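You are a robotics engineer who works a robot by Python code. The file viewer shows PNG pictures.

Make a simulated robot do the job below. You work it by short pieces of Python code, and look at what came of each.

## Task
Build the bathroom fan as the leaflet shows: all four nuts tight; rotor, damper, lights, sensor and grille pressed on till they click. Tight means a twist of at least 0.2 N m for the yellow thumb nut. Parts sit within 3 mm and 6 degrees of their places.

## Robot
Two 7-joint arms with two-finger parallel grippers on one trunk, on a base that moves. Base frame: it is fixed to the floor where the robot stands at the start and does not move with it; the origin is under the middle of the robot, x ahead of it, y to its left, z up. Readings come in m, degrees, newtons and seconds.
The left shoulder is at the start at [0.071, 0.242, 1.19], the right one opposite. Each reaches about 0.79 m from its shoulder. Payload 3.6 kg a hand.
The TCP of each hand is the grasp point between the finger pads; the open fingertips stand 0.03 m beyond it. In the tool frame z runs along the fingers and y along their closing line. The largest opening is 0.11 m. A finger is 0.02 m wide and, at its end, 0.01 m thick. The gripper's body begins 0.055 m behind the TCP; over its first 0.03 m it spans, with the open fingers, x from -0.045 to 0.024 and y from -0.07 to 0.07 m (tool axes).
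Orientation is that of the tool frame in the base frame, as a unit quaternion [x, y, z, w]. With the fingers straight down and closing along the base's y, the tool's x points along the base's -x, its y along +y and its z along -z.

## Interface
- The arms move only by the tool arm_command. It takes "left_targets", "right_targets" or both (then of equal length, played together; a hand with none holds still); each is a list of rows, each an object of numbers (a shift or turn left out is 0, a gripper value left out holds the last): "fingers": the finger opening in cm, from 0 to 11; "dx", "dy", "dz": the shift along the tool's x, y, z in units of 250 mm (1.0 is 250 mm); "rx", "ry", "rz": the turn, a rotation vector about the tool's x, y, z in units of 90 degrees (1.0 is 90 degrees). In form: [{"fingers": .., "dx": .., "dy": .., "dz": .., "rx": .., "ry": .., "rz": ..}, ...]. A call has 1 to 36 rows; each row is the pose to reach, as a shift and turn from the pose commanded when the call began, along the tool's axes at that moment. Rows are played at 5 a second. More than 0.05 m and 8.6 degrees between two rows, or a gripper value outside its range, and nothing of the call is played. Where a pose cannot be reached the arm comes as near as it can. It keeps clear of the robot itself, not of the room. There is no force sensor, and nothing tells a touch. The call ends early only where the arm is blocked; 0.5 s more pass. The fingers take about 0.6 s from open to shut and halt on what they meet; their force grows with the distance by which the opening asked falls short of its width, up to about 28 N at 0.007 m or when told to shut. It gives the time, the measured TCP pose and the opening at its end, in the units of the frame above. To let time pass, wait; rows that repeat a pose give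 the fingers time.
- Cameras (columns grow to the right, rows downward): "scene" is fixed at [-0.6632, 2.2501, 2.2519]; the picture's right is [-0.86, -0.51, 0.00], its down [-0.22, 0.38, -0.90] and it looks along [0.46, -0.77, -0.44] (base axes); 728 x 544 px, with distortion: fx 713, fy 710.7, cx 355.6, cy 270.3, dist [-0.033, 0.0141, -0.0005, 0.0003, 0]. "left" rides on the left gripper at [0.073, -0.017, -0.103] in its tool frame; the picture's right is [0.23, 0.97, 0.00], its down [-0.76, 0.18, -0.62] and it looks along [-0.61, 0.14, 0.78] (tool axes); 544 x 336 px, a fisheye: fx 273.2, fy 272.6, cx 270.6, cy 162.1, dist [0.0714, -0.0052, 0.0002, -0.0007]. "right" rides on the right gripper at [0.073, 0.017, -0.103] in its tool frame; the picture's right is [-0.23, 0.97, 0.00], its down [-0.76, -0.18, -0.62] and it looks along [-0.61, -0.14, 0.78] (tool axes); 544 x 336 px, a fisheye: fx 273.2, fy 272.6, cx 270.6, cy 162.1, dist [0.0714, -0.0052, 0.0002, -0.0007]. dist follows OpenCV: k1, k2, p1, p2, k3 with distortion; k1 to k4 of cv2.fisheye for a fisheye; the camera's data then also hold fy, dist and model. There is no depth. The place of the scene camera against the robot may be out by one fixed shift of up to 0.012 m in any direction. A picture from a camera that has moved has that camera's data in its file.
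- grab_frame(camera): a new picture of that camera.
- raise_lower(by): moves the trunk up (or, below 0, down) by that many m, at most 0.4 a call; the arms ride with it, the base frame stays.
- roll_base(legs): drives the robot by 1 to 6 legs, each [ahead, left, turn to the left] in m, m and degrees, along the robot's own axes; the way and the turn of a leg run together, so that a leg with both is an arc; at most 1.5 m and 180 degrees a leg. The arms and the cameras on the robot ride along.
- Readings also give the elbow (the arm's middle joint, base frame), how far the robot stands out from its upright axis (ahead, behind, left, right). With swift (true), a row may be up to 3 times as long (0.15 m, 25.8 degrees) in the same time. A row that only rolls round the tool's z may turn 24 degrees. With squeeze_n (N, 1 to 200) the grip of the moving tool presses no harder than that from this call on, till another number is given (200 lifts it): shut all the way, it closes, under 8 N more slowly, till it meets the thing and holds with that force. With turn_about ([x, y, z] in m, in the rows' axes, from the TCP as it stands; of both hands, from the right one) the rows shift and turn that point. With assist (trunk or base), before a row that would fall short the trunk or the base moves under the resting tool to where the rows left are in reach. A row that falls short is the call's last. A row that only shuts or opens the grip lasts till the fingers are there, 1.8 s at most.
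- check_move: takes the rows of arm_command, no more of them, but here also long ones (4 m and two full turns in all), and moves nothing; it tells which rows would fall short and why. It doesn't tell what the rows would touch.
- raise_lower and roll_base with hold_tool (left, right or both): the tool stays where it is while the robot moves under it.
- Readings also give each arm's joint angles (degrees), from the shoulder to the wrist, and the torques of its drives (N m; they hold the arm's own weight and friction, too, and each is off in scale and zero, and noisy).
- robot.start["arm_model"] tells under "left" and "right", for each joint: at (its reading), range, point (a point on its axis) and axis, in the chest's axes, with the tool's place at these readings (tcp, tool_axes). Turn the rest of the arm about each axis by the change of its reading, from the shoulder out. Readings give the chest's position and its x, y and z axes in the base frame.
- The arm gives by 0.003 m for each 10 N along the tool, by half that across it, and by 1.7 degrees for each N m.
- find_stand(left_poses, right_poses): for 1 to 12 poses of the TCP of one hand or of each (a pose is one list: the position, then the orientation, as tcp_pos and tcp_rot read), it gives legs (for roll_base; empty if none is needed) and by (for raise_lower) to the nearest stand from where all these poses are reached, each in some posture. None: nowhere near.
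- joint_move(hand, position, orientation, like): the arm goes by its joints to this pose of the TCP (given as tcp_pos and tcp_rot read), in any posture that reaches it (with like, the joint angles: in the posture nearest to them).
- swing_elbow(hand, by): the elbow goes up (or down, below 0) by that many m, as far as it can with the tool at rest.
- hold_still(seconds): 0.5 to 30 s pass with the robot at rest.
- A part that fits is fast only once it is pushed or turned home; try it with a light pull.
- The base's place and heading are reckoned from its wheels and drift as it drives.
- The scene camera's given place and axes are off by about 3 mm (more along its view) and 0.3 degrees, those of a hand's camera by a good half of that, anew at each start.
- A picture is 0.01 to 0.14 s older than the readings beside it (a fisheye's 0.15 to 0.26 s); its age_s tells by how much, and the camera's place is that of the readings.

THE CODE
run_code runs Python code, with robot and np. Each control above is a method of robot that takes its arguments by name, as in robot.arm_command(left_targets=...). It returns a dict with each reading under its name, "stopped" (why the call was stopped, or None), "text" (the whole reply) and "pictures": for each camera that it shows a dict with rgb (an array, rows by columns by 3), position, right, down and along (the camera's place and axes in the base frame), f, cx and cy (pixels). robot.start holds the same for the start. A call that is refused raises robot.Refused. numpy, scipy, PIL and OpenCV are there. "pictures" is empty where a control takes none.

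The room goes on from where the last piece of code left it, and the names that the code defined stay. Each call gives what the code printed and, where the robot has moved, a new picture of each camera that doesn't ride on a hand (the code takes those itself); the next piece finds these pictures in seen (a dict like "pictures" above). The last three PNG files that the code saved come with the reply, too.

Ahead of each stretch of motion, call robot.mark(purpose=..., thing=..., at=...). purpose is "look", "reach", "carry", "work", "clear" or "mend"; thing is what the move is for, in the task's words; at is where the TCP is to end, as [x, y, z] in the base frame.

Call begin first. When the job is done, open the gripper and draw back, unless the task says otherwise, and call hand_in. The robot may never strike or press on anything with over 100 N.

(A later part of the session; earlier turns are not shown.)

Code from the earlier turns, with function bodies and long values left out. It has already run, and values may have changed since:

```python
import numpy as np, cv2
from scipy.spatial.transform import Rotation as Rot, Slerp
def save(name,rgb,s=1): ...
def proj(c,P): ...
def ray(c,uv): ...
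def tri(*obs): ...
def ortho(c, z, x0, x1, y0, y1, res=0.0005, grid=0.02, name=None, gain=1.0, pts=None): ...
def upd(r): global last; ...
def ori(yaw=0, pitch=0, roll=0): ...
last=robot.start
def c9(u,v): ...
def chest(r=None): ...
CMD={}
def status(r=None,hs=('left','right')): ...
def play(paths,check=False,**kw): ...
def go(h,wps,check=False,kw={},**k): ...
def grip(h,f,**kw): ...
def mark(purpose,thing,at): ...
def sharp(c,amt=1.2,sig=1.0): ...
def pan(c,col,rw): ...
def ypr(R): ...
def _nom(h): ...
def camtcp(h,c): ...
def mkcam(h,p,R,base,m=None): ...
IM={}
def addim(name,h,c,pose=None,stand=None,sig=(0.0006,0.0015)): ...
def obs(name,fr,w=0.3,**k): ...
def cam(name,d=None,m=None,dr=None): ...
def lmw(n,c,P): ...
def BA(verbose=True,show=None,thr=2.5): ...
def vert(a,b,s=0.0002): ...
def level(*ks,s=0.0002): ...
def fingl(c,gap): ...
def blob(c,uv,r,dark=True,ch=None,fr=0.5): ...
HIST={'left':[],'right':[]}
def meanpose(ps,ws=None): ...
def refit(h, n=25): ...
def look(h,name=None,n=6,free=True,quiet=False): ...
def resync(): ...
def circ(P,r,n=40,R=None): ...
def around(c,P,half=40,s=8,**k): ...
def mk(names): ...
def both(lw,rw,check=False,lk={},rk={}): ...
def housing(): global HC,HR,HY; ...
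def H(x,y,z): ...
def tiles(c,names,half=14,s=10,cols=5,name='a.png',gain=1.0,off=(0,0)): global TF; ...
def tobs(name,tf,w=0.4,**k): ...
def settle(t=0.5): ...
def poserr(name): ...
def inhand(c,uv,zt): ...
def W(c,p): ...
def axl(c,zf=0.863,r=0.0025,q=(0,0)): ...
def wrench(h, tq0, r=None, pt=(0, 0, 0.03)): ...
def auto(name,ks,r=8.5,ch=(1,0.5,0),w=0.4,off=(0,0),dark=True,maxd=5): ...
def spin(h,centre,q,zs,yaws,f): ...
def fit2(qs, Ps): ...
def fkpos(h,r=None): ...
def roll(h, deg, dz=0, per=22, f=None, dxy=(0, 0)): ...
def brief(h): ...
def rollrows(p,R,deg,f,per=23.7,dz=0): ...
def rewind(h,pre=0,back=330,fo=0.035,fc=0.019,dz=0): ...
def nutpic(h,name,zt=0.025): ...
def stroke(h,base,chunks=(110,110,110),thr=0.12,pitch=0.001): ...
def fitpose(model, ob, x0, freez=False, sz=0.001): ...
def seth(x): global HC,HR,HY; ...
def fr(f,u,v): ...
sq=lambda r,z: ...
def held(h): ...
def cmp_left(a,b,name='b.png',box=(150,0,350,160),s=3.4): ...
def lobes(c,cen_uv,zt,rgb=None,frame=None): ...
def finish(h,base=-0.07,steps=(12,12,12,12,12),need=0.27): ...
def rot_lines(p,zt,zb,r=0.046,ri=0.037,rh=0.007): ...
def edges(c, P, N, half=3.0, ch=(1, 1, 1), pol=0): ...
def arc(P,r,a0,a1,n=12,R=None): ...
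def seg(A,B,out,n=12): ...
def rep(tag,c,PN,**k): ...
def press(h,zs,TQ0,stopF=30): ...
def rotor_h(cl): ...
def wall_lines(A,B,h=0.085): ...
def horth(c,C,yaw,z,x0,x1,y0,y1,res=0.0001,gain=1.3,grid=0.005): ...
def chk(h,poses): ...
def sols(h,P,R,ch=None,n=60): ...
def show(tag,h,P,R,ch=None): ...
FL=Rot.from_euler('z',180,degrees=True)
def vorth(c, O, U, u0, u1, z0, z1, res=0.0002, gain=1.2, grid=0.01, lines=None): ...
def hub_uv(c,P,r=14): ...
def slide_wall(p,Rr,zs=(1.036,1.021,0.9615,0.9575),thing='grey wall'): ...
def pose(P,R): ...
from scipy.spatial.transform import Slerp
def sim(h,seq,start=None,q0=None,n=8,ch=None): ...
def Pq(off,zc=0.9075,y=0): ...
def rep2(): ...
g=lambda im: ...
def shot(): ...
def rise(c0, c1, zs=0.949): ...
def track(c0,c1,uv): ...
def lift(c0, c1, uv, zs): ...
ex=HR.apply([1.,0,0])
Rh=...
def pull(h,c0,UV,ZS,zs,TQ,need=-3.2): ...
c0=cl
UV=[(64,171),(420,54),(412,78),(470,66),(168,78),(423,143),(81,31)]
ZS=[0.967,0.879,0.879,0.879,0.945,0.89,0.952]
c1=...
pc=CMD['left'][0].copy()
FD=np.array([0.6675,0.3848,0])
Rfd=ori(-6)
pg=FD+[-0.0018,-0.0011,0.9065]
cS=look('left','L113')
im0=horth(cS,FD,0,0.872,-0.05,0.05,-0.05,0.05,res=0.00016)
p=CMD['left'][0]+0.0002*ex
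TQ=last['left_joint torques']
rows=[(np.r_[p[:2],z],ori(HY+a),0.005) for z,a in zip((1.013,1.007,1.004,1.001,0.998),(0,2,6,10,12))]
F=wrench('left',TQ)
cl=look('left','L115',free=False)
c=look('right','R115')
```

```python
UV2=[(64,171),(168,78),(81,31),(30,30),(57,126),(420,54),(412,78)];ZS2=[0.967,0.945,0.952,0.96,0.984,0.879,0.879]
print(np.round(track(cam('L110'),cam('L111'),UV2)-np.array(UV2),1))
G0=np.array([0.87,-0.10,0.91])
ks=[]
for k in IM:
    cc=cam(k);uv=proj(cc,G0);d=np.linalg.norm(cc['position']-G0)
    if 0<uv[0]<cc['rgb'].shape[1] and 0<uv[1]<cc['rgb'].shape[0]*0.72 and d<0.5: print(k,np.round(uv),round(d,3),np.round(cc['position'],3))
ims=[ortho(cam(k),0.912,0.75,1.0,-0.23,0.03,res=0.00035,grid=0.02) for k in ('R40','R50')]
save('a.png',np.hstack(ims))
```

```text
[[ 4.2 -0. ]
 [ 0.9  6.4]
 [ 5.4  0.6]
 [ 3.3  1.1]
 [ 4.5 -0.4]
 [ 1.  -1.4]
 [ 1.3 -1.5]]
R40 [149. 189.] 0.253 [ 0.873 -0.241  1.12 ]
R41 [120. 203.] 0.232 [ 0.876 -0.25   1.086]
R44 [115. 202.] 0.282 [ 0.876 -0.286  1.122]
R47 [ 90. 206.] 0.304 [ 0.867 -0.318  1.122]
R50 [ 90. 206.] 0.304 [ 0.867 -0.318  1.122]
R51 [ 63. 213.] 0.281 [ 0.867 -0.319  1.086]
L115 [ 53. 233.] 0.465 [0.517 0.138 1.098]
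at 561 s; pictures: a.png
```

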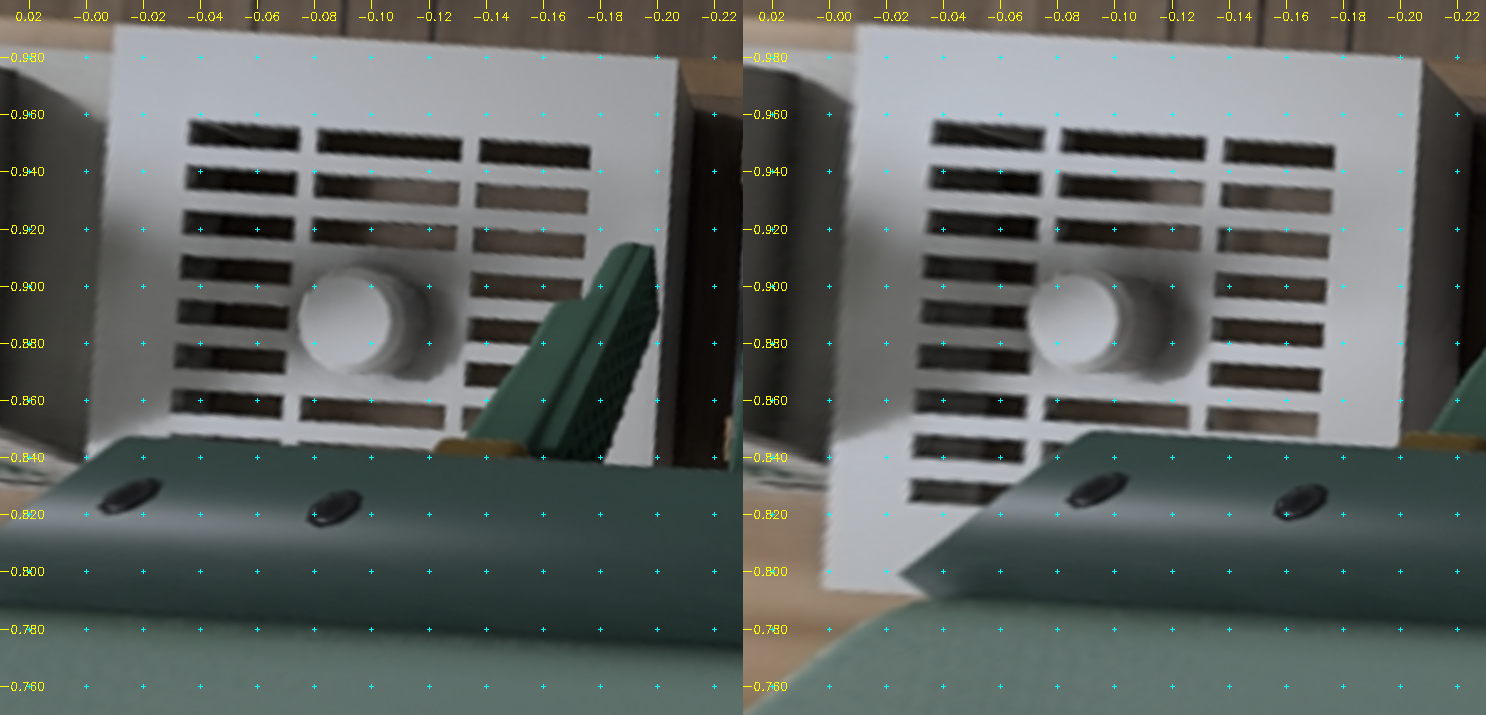

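```python
pc,Rc=CMD['left'];pc=pc.copy()
GC=np.array([0.8865,-0.1028,0]);GY=-3.5;GR=Rot.from_euler('z',GY,degrees=True);Rg=ori(GY,38)*FL
pgG=GC+GR.apply([-0.0106,0,0.9435])
Lobs=(H(0,0.225,1.03),ori(HY-90,40))
lw=[(pc+[0,0,0.055],Rc,0.032),(H(0,0.12,1.06),ori(-45,18),0.08),(*Lobs,0.11)]
pre=pgG+[-0.035,0.002,0.165]
sl=Slerp([0,1],Rot.concatenate([CMD['right'][1],Rg]))
rw=[(np.array([0.68,-0.09,1.08]),sl(0.5),0.07),(pre,Rg,0.05)]
chk('left',[w[:2] for w in lw]);chk('right',[w[:2] for w in rw]);sim('right',rw);sim('left',lw)
mark('clear','black filter disc',Lobs[0])
play({'left':[(pc+[0,0,0.0015],Rc,0.032),(pc+[0,0,0.002],Rc,0.032)]})
mark('reach','grille',pre)
both(lw,rw,lk=dict(step=0.03,blend=0.02),rk=dict(step=0.035,blend=0.03));status()
```

```text
every row is in reach
every row is in reach
[ 0.68 -0.09  1.08] [  85.   36.  -86.   85. -128.   86.   77.] err 0.0000 turn 57 elbow [ 0.42 -0.32  1.27]
[ 0.841 -0.1    1.108] [  89.   16.  -94.   46. -132.   63.   27.] err 0.0002 turn 57 elbow [ 0.46 -0.21  1.29]
[0.589 0.154 1.046] [  62.   14.  -59.   87.  109. -138.  113.] err 0.0001 turn 0 elbow [0.42 0.38 1.16]
[0.611 0.273 1.06 ] [  44.   28.  -31.  102.   96. -128.   41.] err 0.0000 turn 50 elbow [0.36 0.46 1.11]
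[0.631 0.377 1.03 ] [  48.   29.  -15.   62.  126. -138.  -38.] err 0.0001 turn 59 elbow [0.37 0.47 1.13]
t 565.9 stopped: None
left [0.6312 0.3777 1.0293] yaw/pitch/roll [-100.68   40.27   -0.37] gap 0.1087 q [47.6, 28.8, -14.7, 62.1, 125.4, -137.8, -38.7] tq [15.41, 4.63, 2.86, 5.68, 0.57, 0.59, 0.11] elbow [0.3667, 0.4724, 1.1356]
right [ 0.839  -0.1012  1.1074] yaw/pitch/roll [176.53 -37.81   0.22] gap 0.05 q [89.2, 17.1, -93.3, 47.9, -132.3, 63.3, 27.0] tq [15.01, 1.09, 5.94, 0.29, -0.31, -0.31, -0.05] elbow [0.4655, -0.2193, 1.2891]
at 566 s; pictures: scene
```

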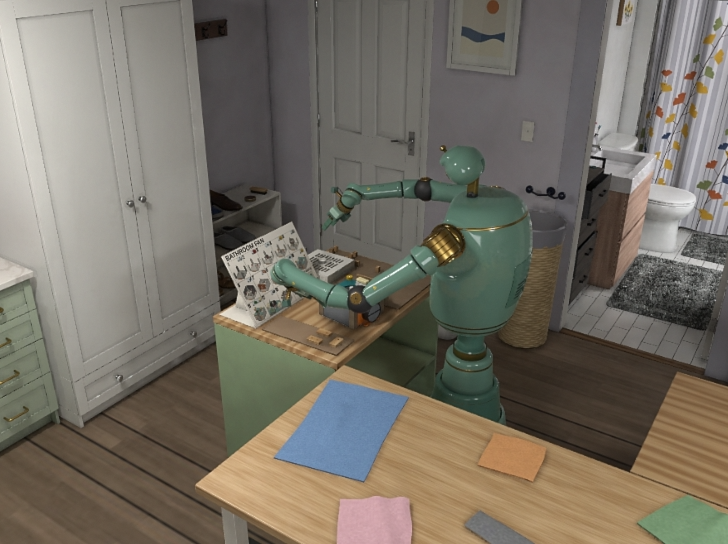

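```python
p_before=np.array(last['right_tcp_pos']);ch_before=chest(last)[0]
mark('reach','grille',pre-[0,0,0.115])
r=robot.raise_lower(by=-0.115,hold_tool='left');upd(r);settle();status()
print(np.array(last['right_tcp_pos'])-p_before,chest(last)[0]-ch_before,CMD['right'][0])
```

```text
t 568.8 stopped: None
left [0.6314 0.3771 1.028 ] yaw/pitch/roll [-100.42   40.     -0.17] gap 0.1087 q [58.4, 41.0, -23.6, 78.9, 147.8, -140.8, -17.8] tq [14.73, 3.69, 4.65, 4.15, 0.64, 0.58, 0.09] elbow [0.387, 0.5269, 1.0673]
right [ 0.8408 -0.1008  0.9929] yaw/pitch/roll [176.49 -37.8    0.36] gap 0.05 q [93.1, 23.0, -92.3, 60.9, -139.1, 67.6, 33.2] tq [14.21, 0.39, 6.98, 0.44, -0.31, -0.29, -0.08] elbow [0.4811, -0.2481, 1.1691]
[ 0.0018  0.0004 -0.1145] [ 0.0275  0.0002 -0.1111] [ 0.8409 -0.1002  1.1085]
at 569 s; pictures: scene
```

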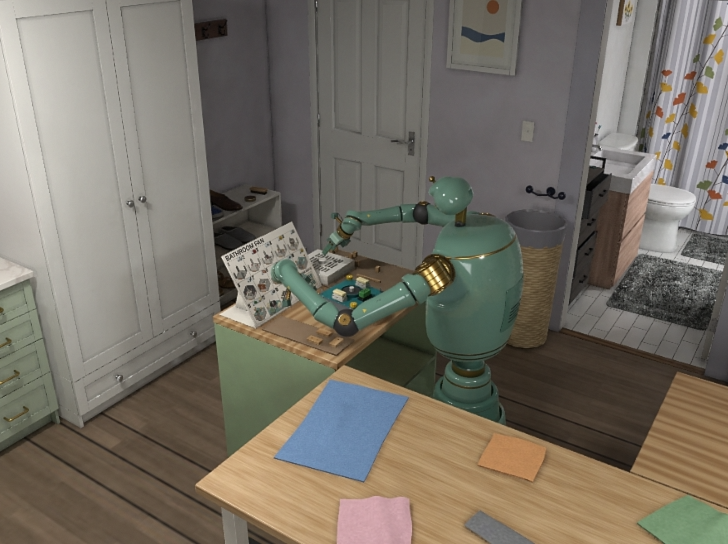

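```python
CMD['right']=(CMD['right'][0]+[0,0,-0.115],CMD['right'][1])
try: HIST['right'].clear()
except Exception as e: print(type(HIST['right']),e)
c=look('right','R116');cl=look('left','L116')
print(CMD['right'][0])
save('a.png',c['rgb'],2);save('b.png',horth(c,GC,GY,0.912,-0.11,0.11,-0.11,0.11,res=0.00025,grid=0.01));save('c.png',cl['rgb'][::-1,::-1].copy(),2)
print(GR.inv().apply(c['tp']-GC),GR.inv().apply(c['position']-GC))
chk('right',[(pgG,Rg),(pgG+[0,0,0.1],Rg),(np.array([0.74,-0.04,1.09]),Rg),(H(-0.0106,0,1.09),ori(HY,38)*FL),(H(-0.0106,0,1.015),ori(HY,38)*FL)])
```

```text
right R116 pose [ 0.8409 -0.1006  0.9919] [176.41 -37.75   0.29] meas-cmd mm [0. 0. 0.] deg [-0.  0. -0.] gap 0.05
left L116 pose [0.6307 0.377  1.0294] [-100.49   40.02   -0.08] meas-cmd mm [ 0.1  0.6 -0.9] deg [-0.05 -0.12  0.18] gap 0.1087
[ 0.8409 -0.1006  0.9919]
[-0.0456 -0.0006  0.9919] [-0.0508 -0.0194  1.1163]
every row is in reach
at 569 s; pictures: scene, a.png, b.png, c.png
```

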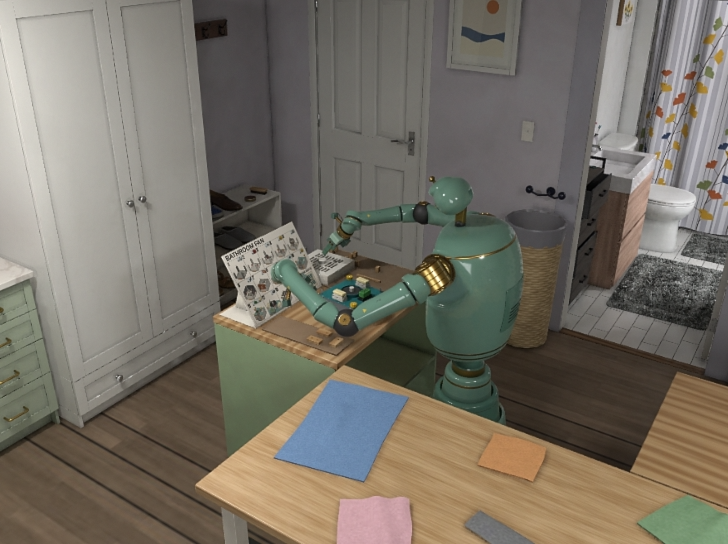

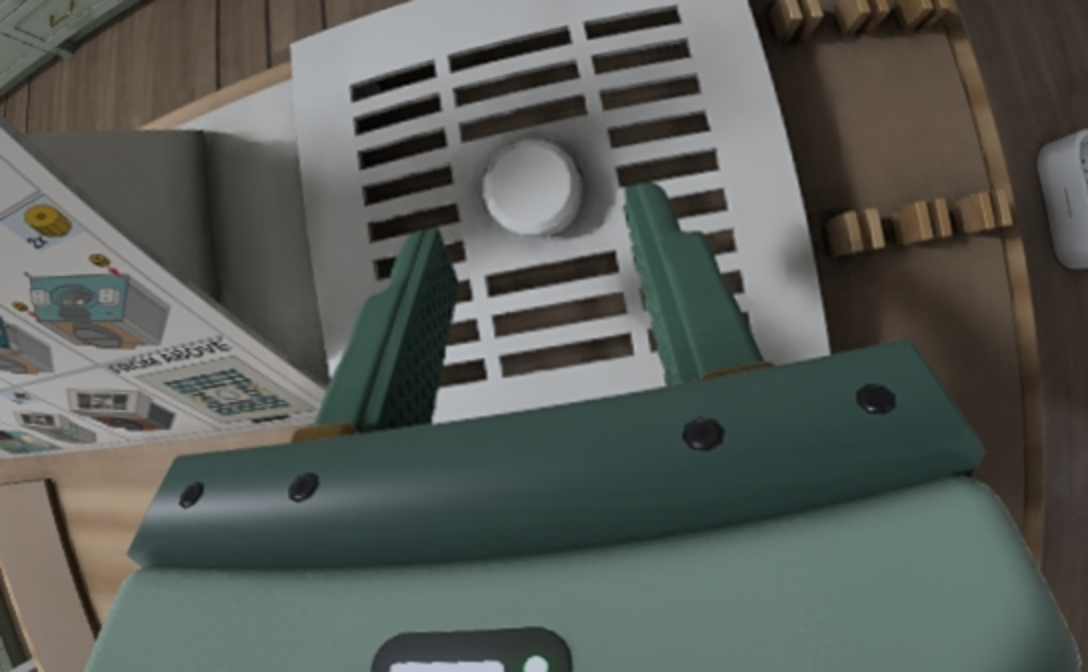

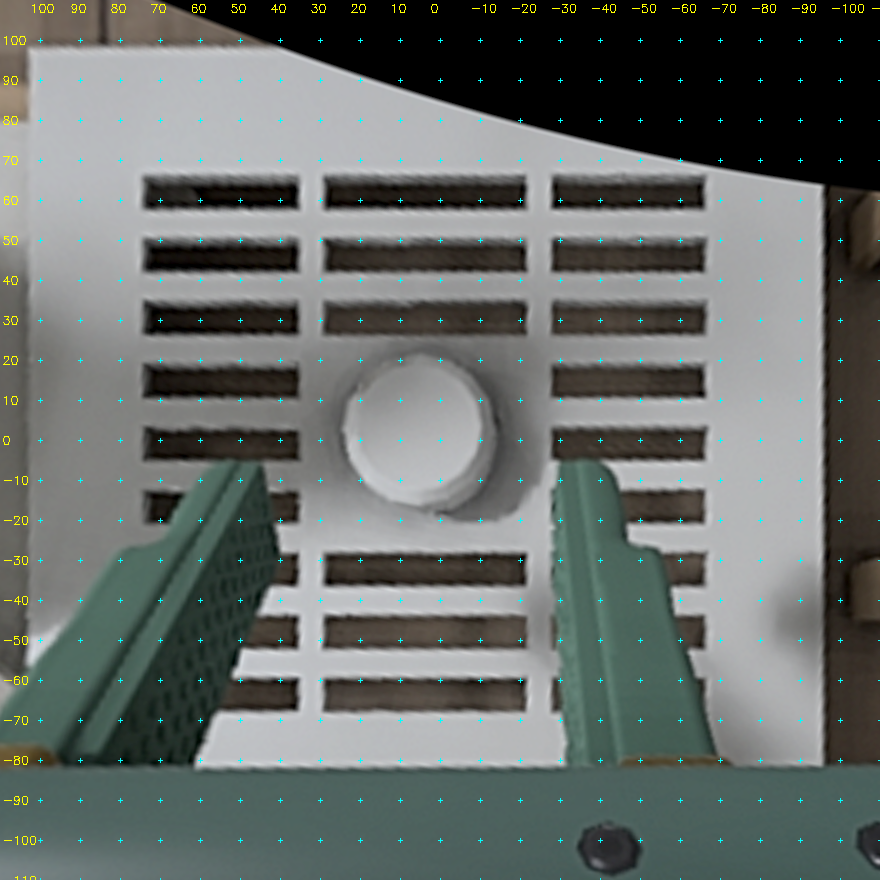

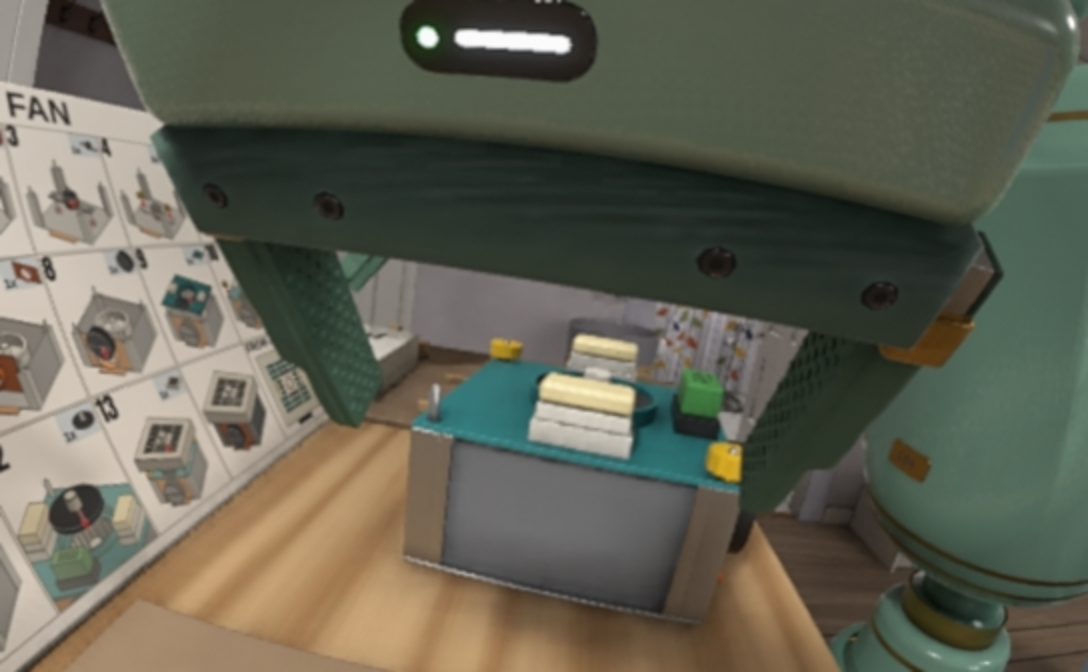

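```python
GC=GC+GR.apply([-0.001,0.0037,0])
pgG=GC+GR.apply([-0.0106,0,0.9442])
mark('reach','grille',pgG)
go('right',[(pgG+GR.apply([-0.01,0,0.018]),Rg,0.05),(pgG,Rg,0.048)],step=0.018,blend=0.005,endstep=0.007);brief('right');settle()
c=look('right','R117')
save('b.png',horth(c,GC,GY,0.928,-0.05,0.05,-0.05,0.05,res=0.00014,grid=0.005))
print(GR.inv().apply(c['tp']-GC),GR.inv().apply(c['position']-GC))
print('leaflet edge',tri((cam('R116'),(0.5,61.5)),(cam('R91'),(543-500,335-60))))
```

```text
t 570.2 z 0.9463 fk 0.9463 cmd 0.9442 dxy [-1.6  0.6] lag 0.2 q7 25.7 tq [15.2, 1.04, 4.93, 0.8, -0.31, -0.29, -0.06] gap 0.0478
right R117 pose [ 0.874  -0.098   0.9446] [176.8  -38.25  -0.34] meas-cmd mm [-0.9  0.4  0.2] deg [-0.2  -0.17  0.05] gap 0.0478
[-0.0118  0.0004  0.9446] [-0.0181 -0.0174  1.0691]
leaflet edge (array([ 0.8919, -0.0103,  1.0712]), [array([-37.57,  15.2 ]), array([-8.2 , -9.51])])
at 571 s; pictures: scene, b.png
```

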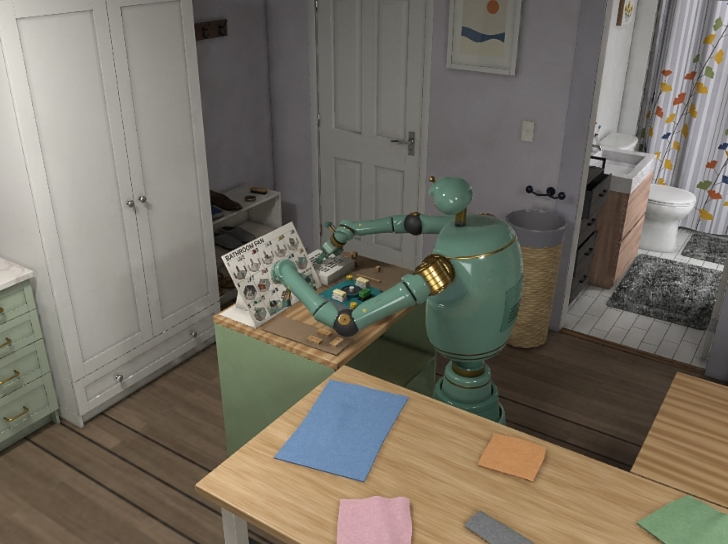

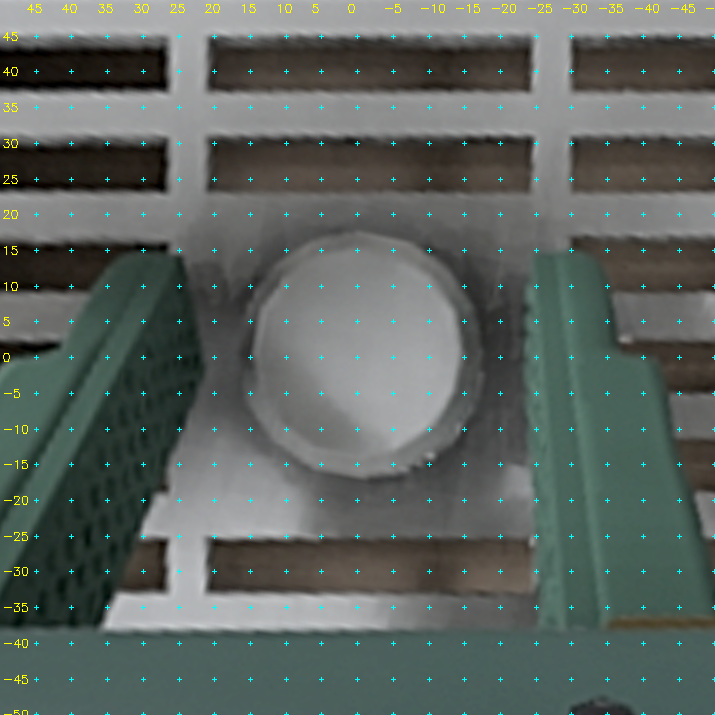

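```python
grip('right',0.02);settle();brief('right')
cG=look('right','R118')
def plane(c,a,b):
    n=np.cross(ray(c,a),ray(c,b));n/=np.linalg.norm(n);return n,n@c['position']
n1,d1=plane(cam('R116'),(1,62),(163,191));n2,d2=plane(cam('R91'),(543-512,335-36),(543-442.5,335-224))
for z in (0.87,0.92,0.98,1.05): print(z,np.linalg.solve(np.array([n1,n2,[0,0,1]]),[d1,d2,z]))
print('grille corners',[np.round(GC+GR.apply([a,b,0]),3) for a,b in ((0.1,0.1),(-0.1,0.1))])
save('b.png',horth(cG,GC,GY,0.912,-0.11,0.11,-0.11,0.11,res=0.00025,grid=0.01))
print(GR.inv().apply(cG['tp']-GC))
```

```text
t 571.8 z 0.9462 fk 0.9466 cmd 0.9445 dxy [-1.   0.2] lag 0.2 q7 25.8 tq [14.13, 1.13, 4.79, 0.25, -0.2, -0.14, -0.09] gap 0.0351
right R118 pose [ 0.8737 -0.098   0.9445] [176.89 -38.28  -0.39] meas-cmd mm [-0.7  0.2 -0.1] deg [-0.14 -0.13  0.09] gap 0.0351
0.87 [0.839  0.0362 0.87  ]
0.92 [0.8635 0.0311 0.92  ]
0.98 [0.8929 0.0251 0.98  ]
1.05 [0.9272 0.018  1.05  ]
grille corners [array([ 0.992, -0.005,  0.   ]), array([0.792, 0.007, 0.   ])]
[-0.0121  0.0003  0.9445]
at 572 s; pictures: scene, b.png
```

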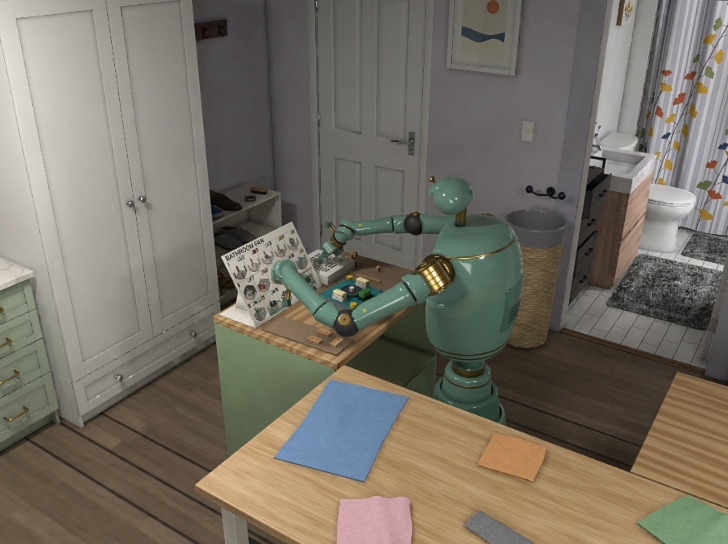

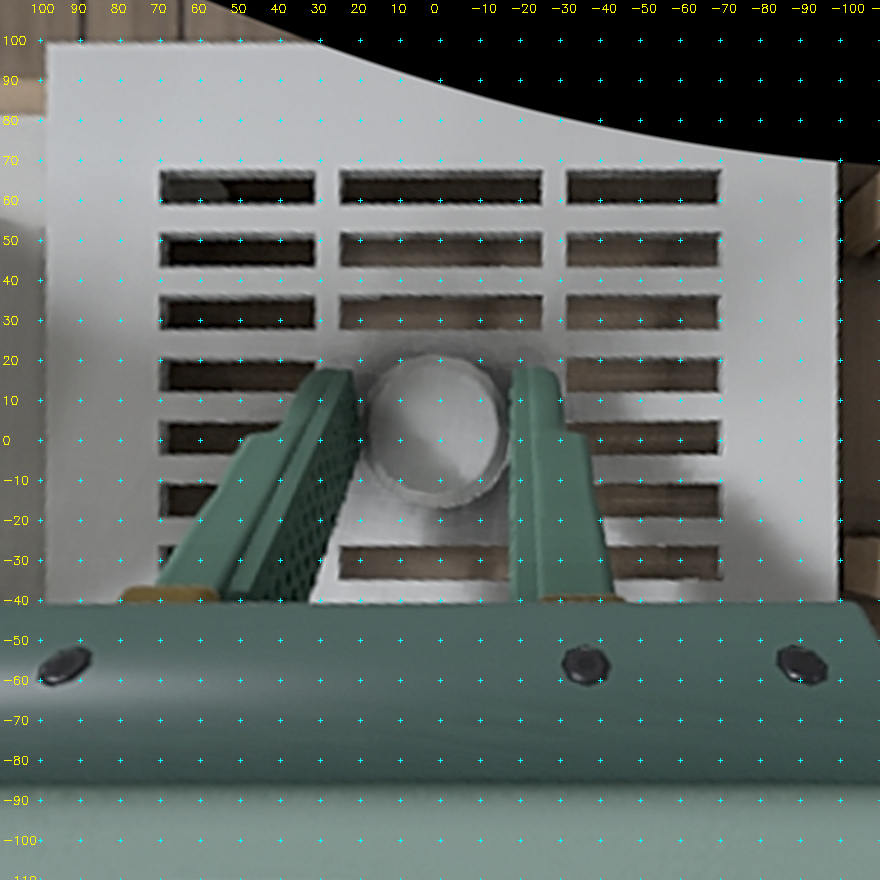

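```python
Gt=cG['tR'].inv().apply(GC+GR.apply([0.0004,-0.0003,0.866])-cG['tp'])   # bottom centre of the grille in the tool frame
GRt=cG['tR'].inv()*GR
def Pg(x,y,z,dyaw=0):
    R=Rot.from_euler('z',HY+dyaw,degrees=True)*GRt.inv();return H(x,y,z)-R.apply(Gt),R
ph,Rgp=Pg(0,-0.0008,0.996)
p0_=CMD['right'][0].copy();R0_=CMD['right'][1]
wps=[(p0_+[-0.004,-0.008,0.06],R0_),(np.array([0.78,-0.11,1.075]),R0_),(np.array([0.68,-0.03,1.095]),ori(-7,38.2)*FL),(Pg(0.005,-0.03,1.015)[0],Rgp),(ph,Rgp)]
chk('right',wps+[Pg(0,0,0.94)])
mark('carry','grille',ph)
go('right',wps,step=0.028,blend=0.025,endstep=0.008);brief('right');settle();status()
c=look('right','R119');cl=look('left','L119')
zt=W(c,Gt)[2]+0.046;print(HR.inv().apply(W(c,Gt)-HC),HR.inv().apply(c['position']-HC))
save('a.png',c['rgb'],2);save('b.png',horth(c,HC,HY,zt,-0.06,0.11,-0.11,0.11,res=0.00022,grid=0.01));save('c.png',cl['rgb'][::-1,::-1][110:320,170:410].copy(),4)
```

```text
every row is in reach
t 576.4 z 1.0740 fk 1.0756 cmd 1.0745 dxy [1.5 1. ] lag 0.1 q7 77.3 tq [10.6, 4.5, 8.58, -0.9, -0.71, -0.15, -0.07] gap 0.0351
t 576.9 stopped: None
left [0.6315 0.3773 1.0276] yaw/pitch/roll [-100.53   40.02   -0.21] gap 0.1087 q [58.8, 41.3, -23.8, 79.2, 148.2, -140.8, -17.5] tq [14.93, 4.23, 4.72, 4.19, 0.62, 0.58, 0.05] elbow [0.387, 0.5223, 1.0648]
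right [0.5786 0.1583 1.0741] yaw/pitch/roll [169.98 -38.23  -0.17] gap 0.0351 q [115.4, -4.1, -100.2, 98.4, -145.7, 111.2, 77.3] tq [11.12, 4.3, 8.28, -1.35, -0.65, -0.09, -0.07] elbow [0.4814, -0.1024, 1.2826]
right R119 pose [0.5783 0.1581 1.0748] [169.88 -38.22  -0.3 ] meas-cmd mm [1.1 0.5 0.1] deg [0.1  0.01 0.24] gap 0.0351
left L119 pose [0.6307 0.3771 1.0292] [-100.52   40.03   -0.09] meas-cmd mm [ 0.3  0.7 -1.2] deg [-0.06 -0.11  0.14] gap 0.1087
[ 0.0009 -0.      0.9964] [-0.0177 -0.0173  1.1994]
at 577 s; pictures: scene, a.png, b.png, c.png
```

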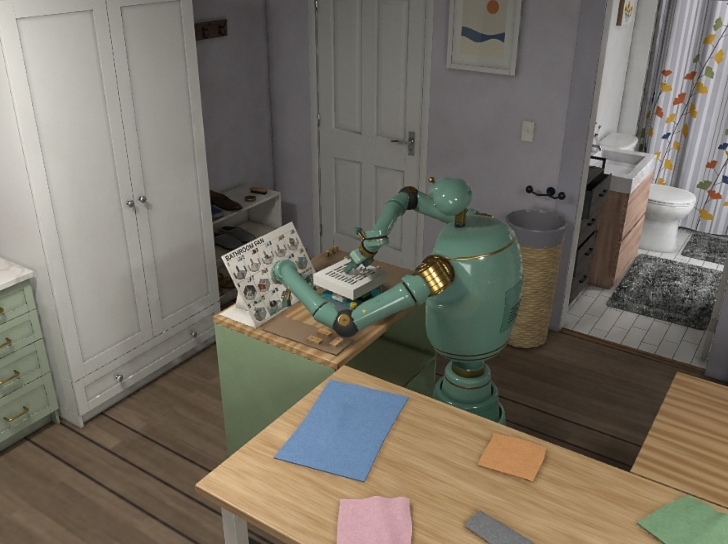

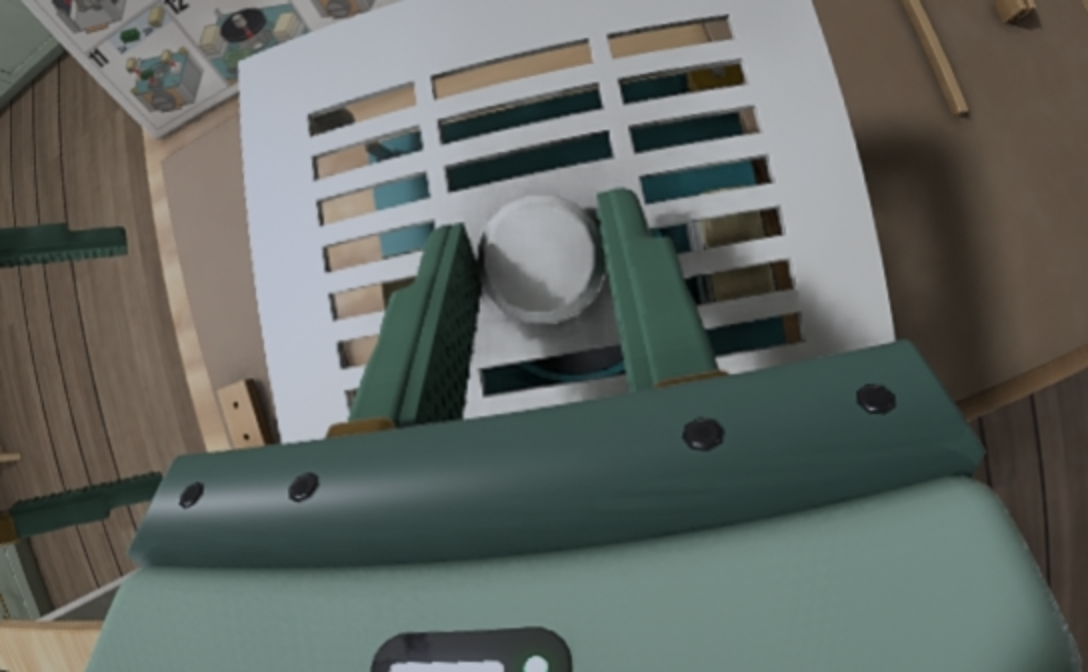

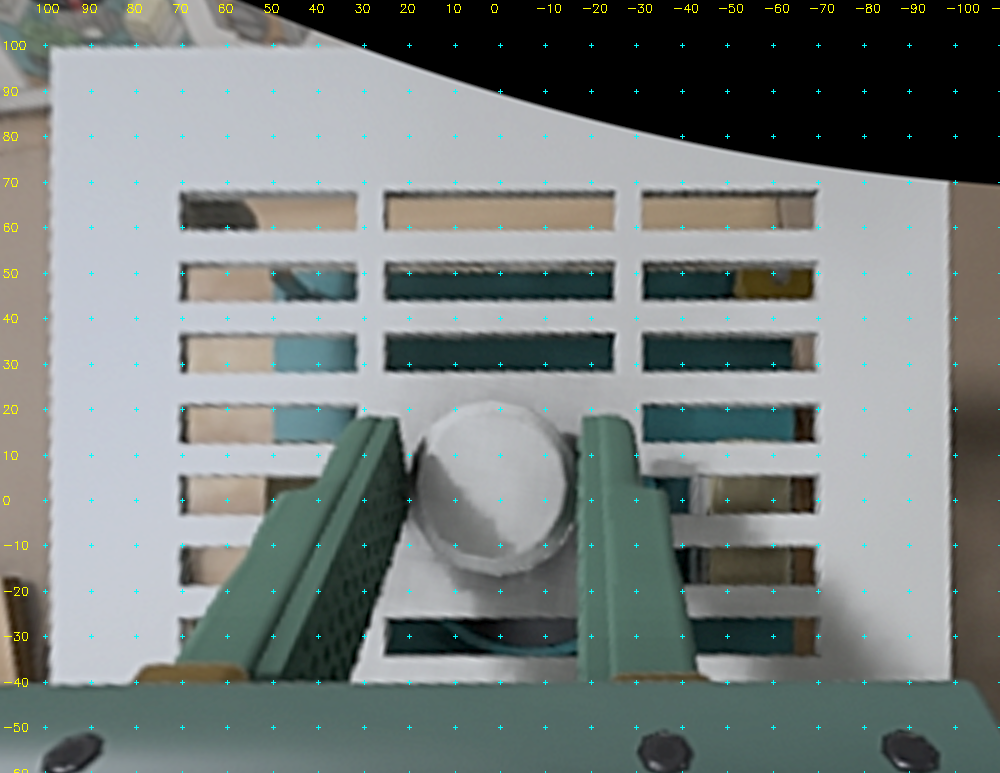

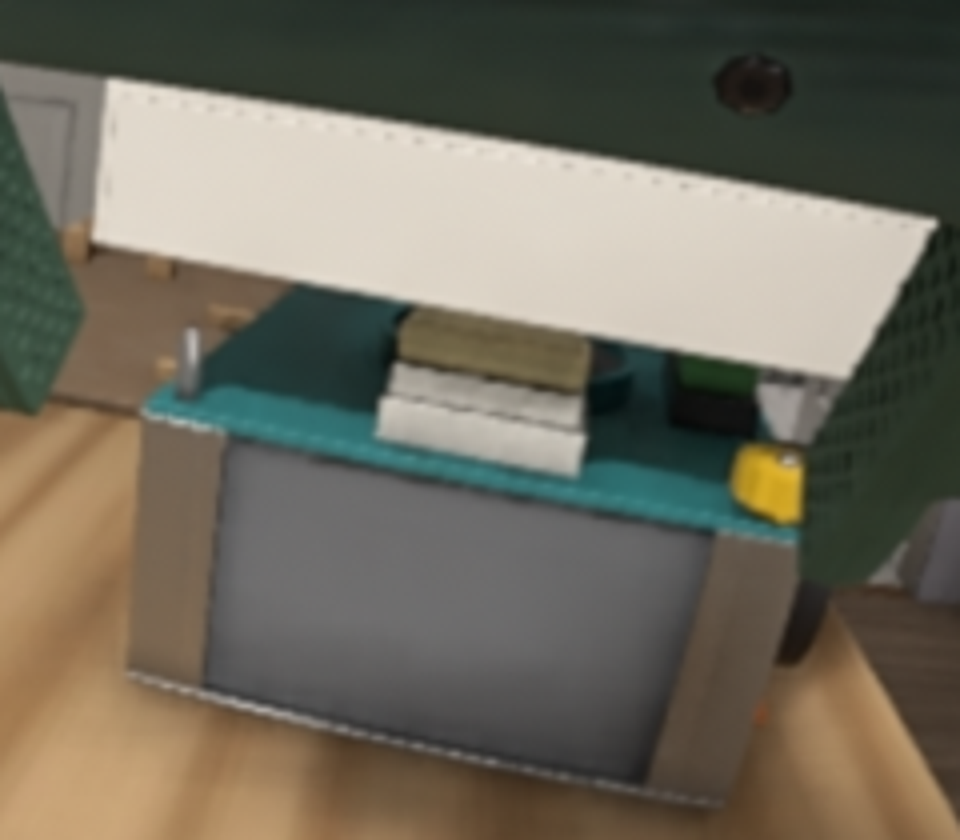

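```python
save('a.png',horth(c,HC,HY,0.952,-0.06,0.11,-0.11,0.11,res=0.00016,grid=0.005,gain=2.0))
save('b.png',np.vstack([vorth(cl,H(0,0.099,0),-ex,-0.11,0.11,0.985,1.04,res=0.00016,grid=0.005),vorth(cl,H(0,0.09,0),-ex,-0.11,0.11,0.925,0.98,res=0.00016,grid=0.005)]))
```

```text
at 577 s; pictures: a.png, b.png
```

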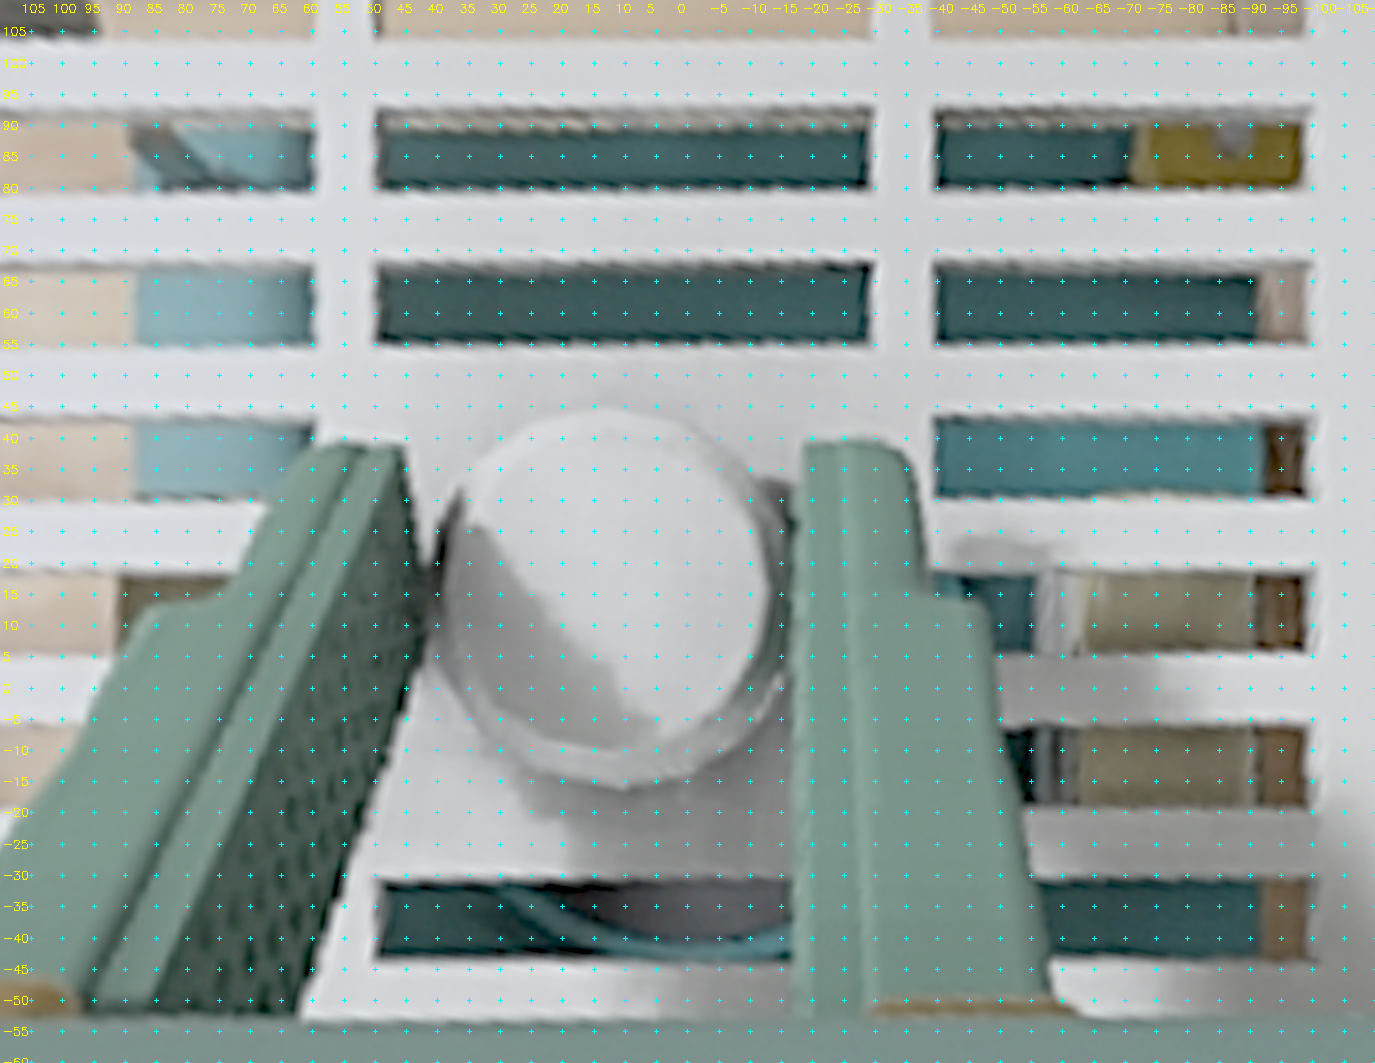

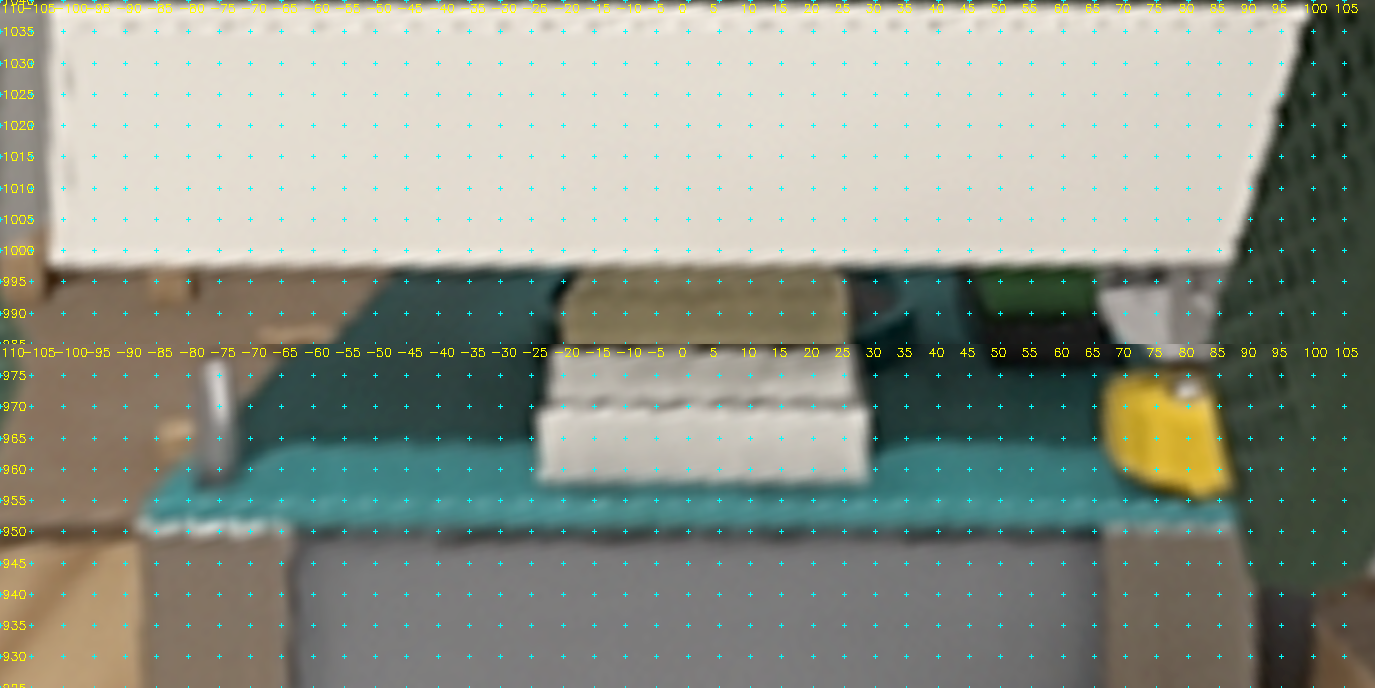

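```python
gx,gy=-0.0021,-0.002
go('right',[Pg(gx,gy,0.992),Pg(gx,gy,0.979)],step=0.006,blend=0.002);brief('right');settle()
TQ=last['right_joint torques']
c=look('right','R120');cl=look('left','L120')
print(HR.inv().apply(W(c,Gt)-HC),HR.inv().apply(c['position']-HC))
zt=W(c,Gt)[2]+0.042
a1=horth(c,HC,HY,0.952,-0.05,0.10,-0.11,0.11,res=0.0002,grid=0.005,gain=2.0);a2=horth(c,HC,HY,zt,0.03,0.11,-0.11,0.11,res=0.0002,grid=0.005,gain=1.0)
save('a.png',np.vstack([a2,a1]))
save('b.png',np.vstack([vorth(cl,H(0,0.0998,0),-ex,-0.11,0.11,0.97,1.025,res=0.00016,grid=0.005),vorth(cl,H(0,0.0885,0),-ex,-0.11,0.11,0.935,0.975,res=0.00016,grid=0.005)]))
```

```text
t 578.4 z 1.0578 fk 1.0587 cmd 1.0575 dxy [-0.6  1.5] lag -0.1 q7 81.2 tq [10.75, 3.56, 7.98, -1.38, -0.72, -0.01, -0.07] gap 0.0351
right R120 pose [0.5751 0.1569 1.0577] [169.82 -38.21  -0.25] meas-cmd mm [0.3 0.2 0.1] deg [0.17 0.07 0.12] gap 0.0351
left L120 pose [0.6308 0.3771 1.0292] [-100.49   40.03   -0.09] meas-cmd mm [ 0.3  0.7 -1.2] deg [-0.04 -0.1   0.16] gap 0.1087
[-0.002  -0.0017  0.9792] [-0.0206 -0.0192  1.1822]
at 579 s; pictures: scene, a.png, b.png
```

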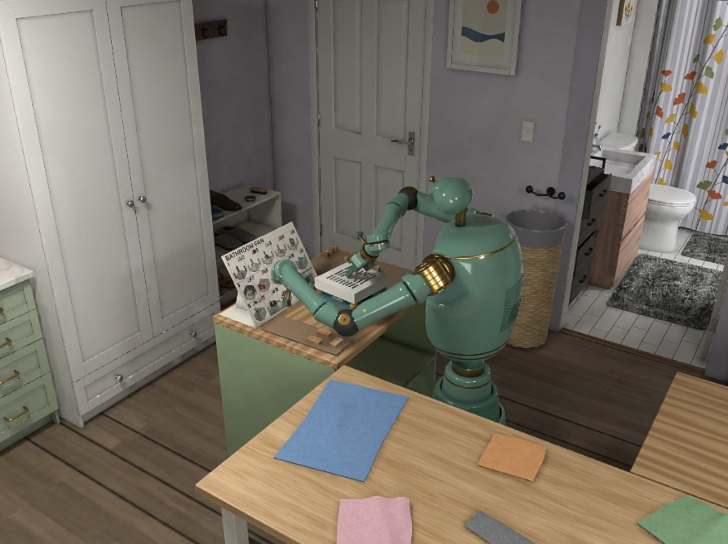

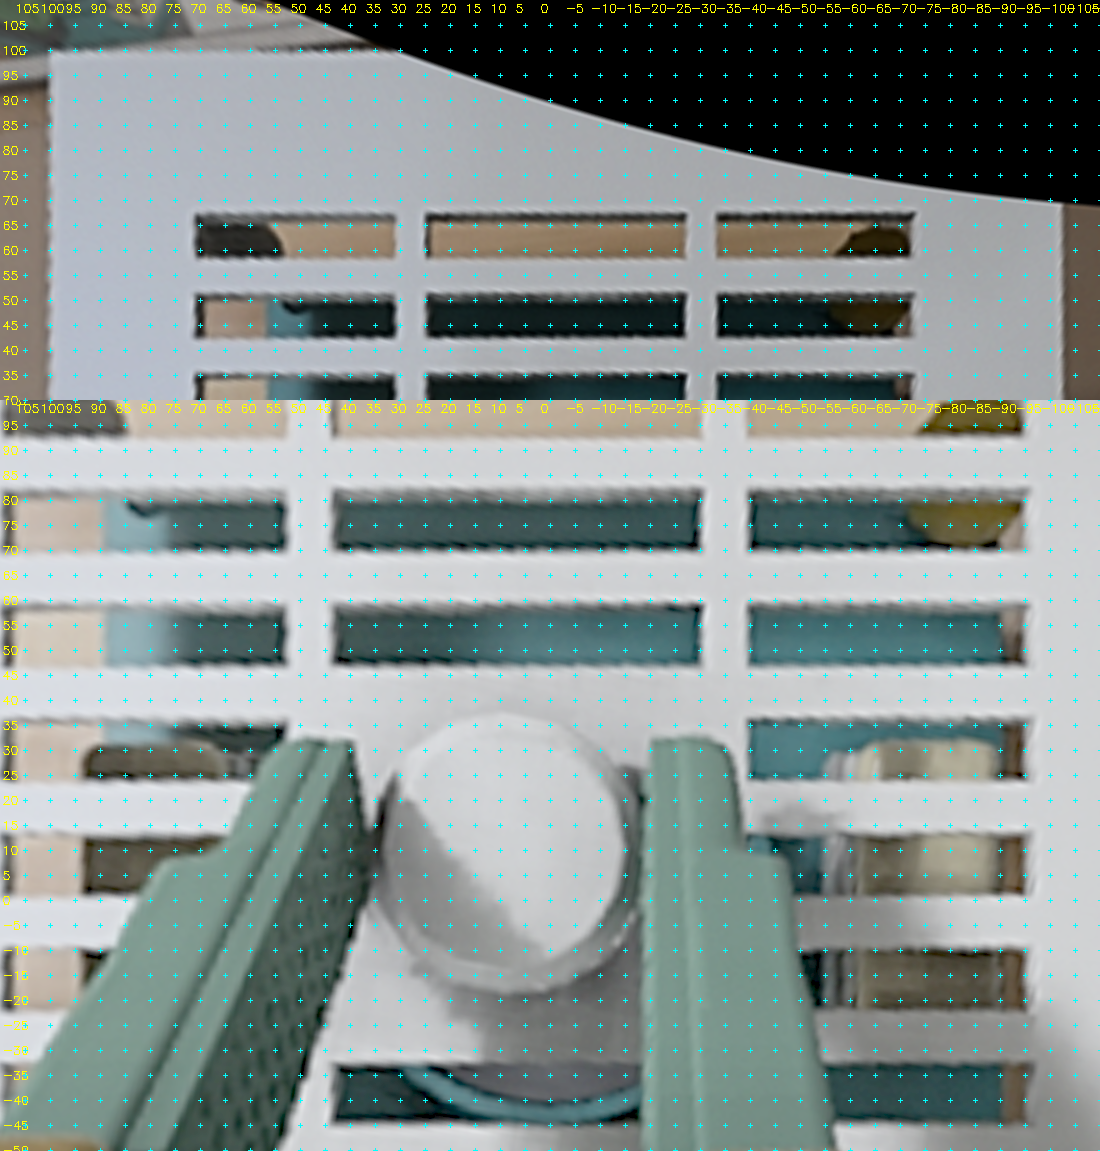

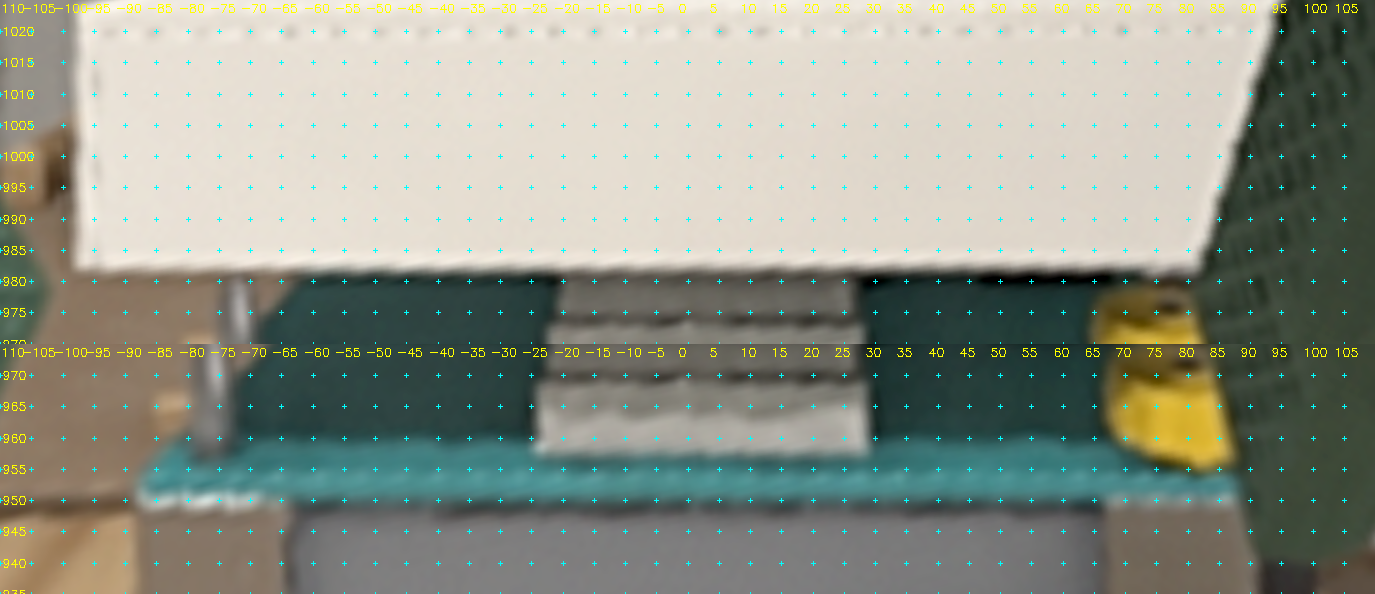

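```python
gx,gy=-0.0013,-0.0015
mark('work','grille',Pg(gx,gy,0.949)[0])
def rg():
    F=wrench('right',TQ,pt=(0,0,0.025));b=HR.inv().apply(np.array(last['right_tcp_pos'])+Rot.from_quat(last['right_tcp_rot']).apply(Gt)-HC)
    print('bottom',np.round(b*1e3,1),'F',np.round(HR.inv().apply(F),1),last['stopped'],last['right_finger_gap']);return F,b
for z in (0.968,0.957):
    go('right',[Pg(gx,gy,z)],step=0.005);print(z,end=' ');F,b=rg()
    if F[2]>5: break
settle()
c=look('right','R121',free=False);cl=look('left','L121')
save('b.png',vorth(cl,H(0,0.0998,0),-ex,-0.11,0.11,0.93,1.02,res=0.00016,grid=0.005));save('a.png',c['rgb'],2)
```

```text
0.968 bottom [ -1.1  -0.6 967.6] F [ 1.3 -0.5 -0. ] None 0.0351
0.957 bottom [ -0.2  -0.7 955.7] F [ 0.8 -0.2 -0.5] None 0.0351
right R121 pose [0.5772 0.1571 1.0343] [169.78 -38.2   -0.14] meas-cmd mm [ 1.4 -0.1 -1.2] deg [0.21 0.05 0.09] gap 0.0351
left L121 pose [0.6308 0.3771 1.0292] [-100.48   40.03   -0.08] meas-cmd mm [ 0.2  0.6 -1.1] deg [-0.03 -0.1   0.15] gap 0.1087
at 582 s; pictures: scene, b.png, a.png
```

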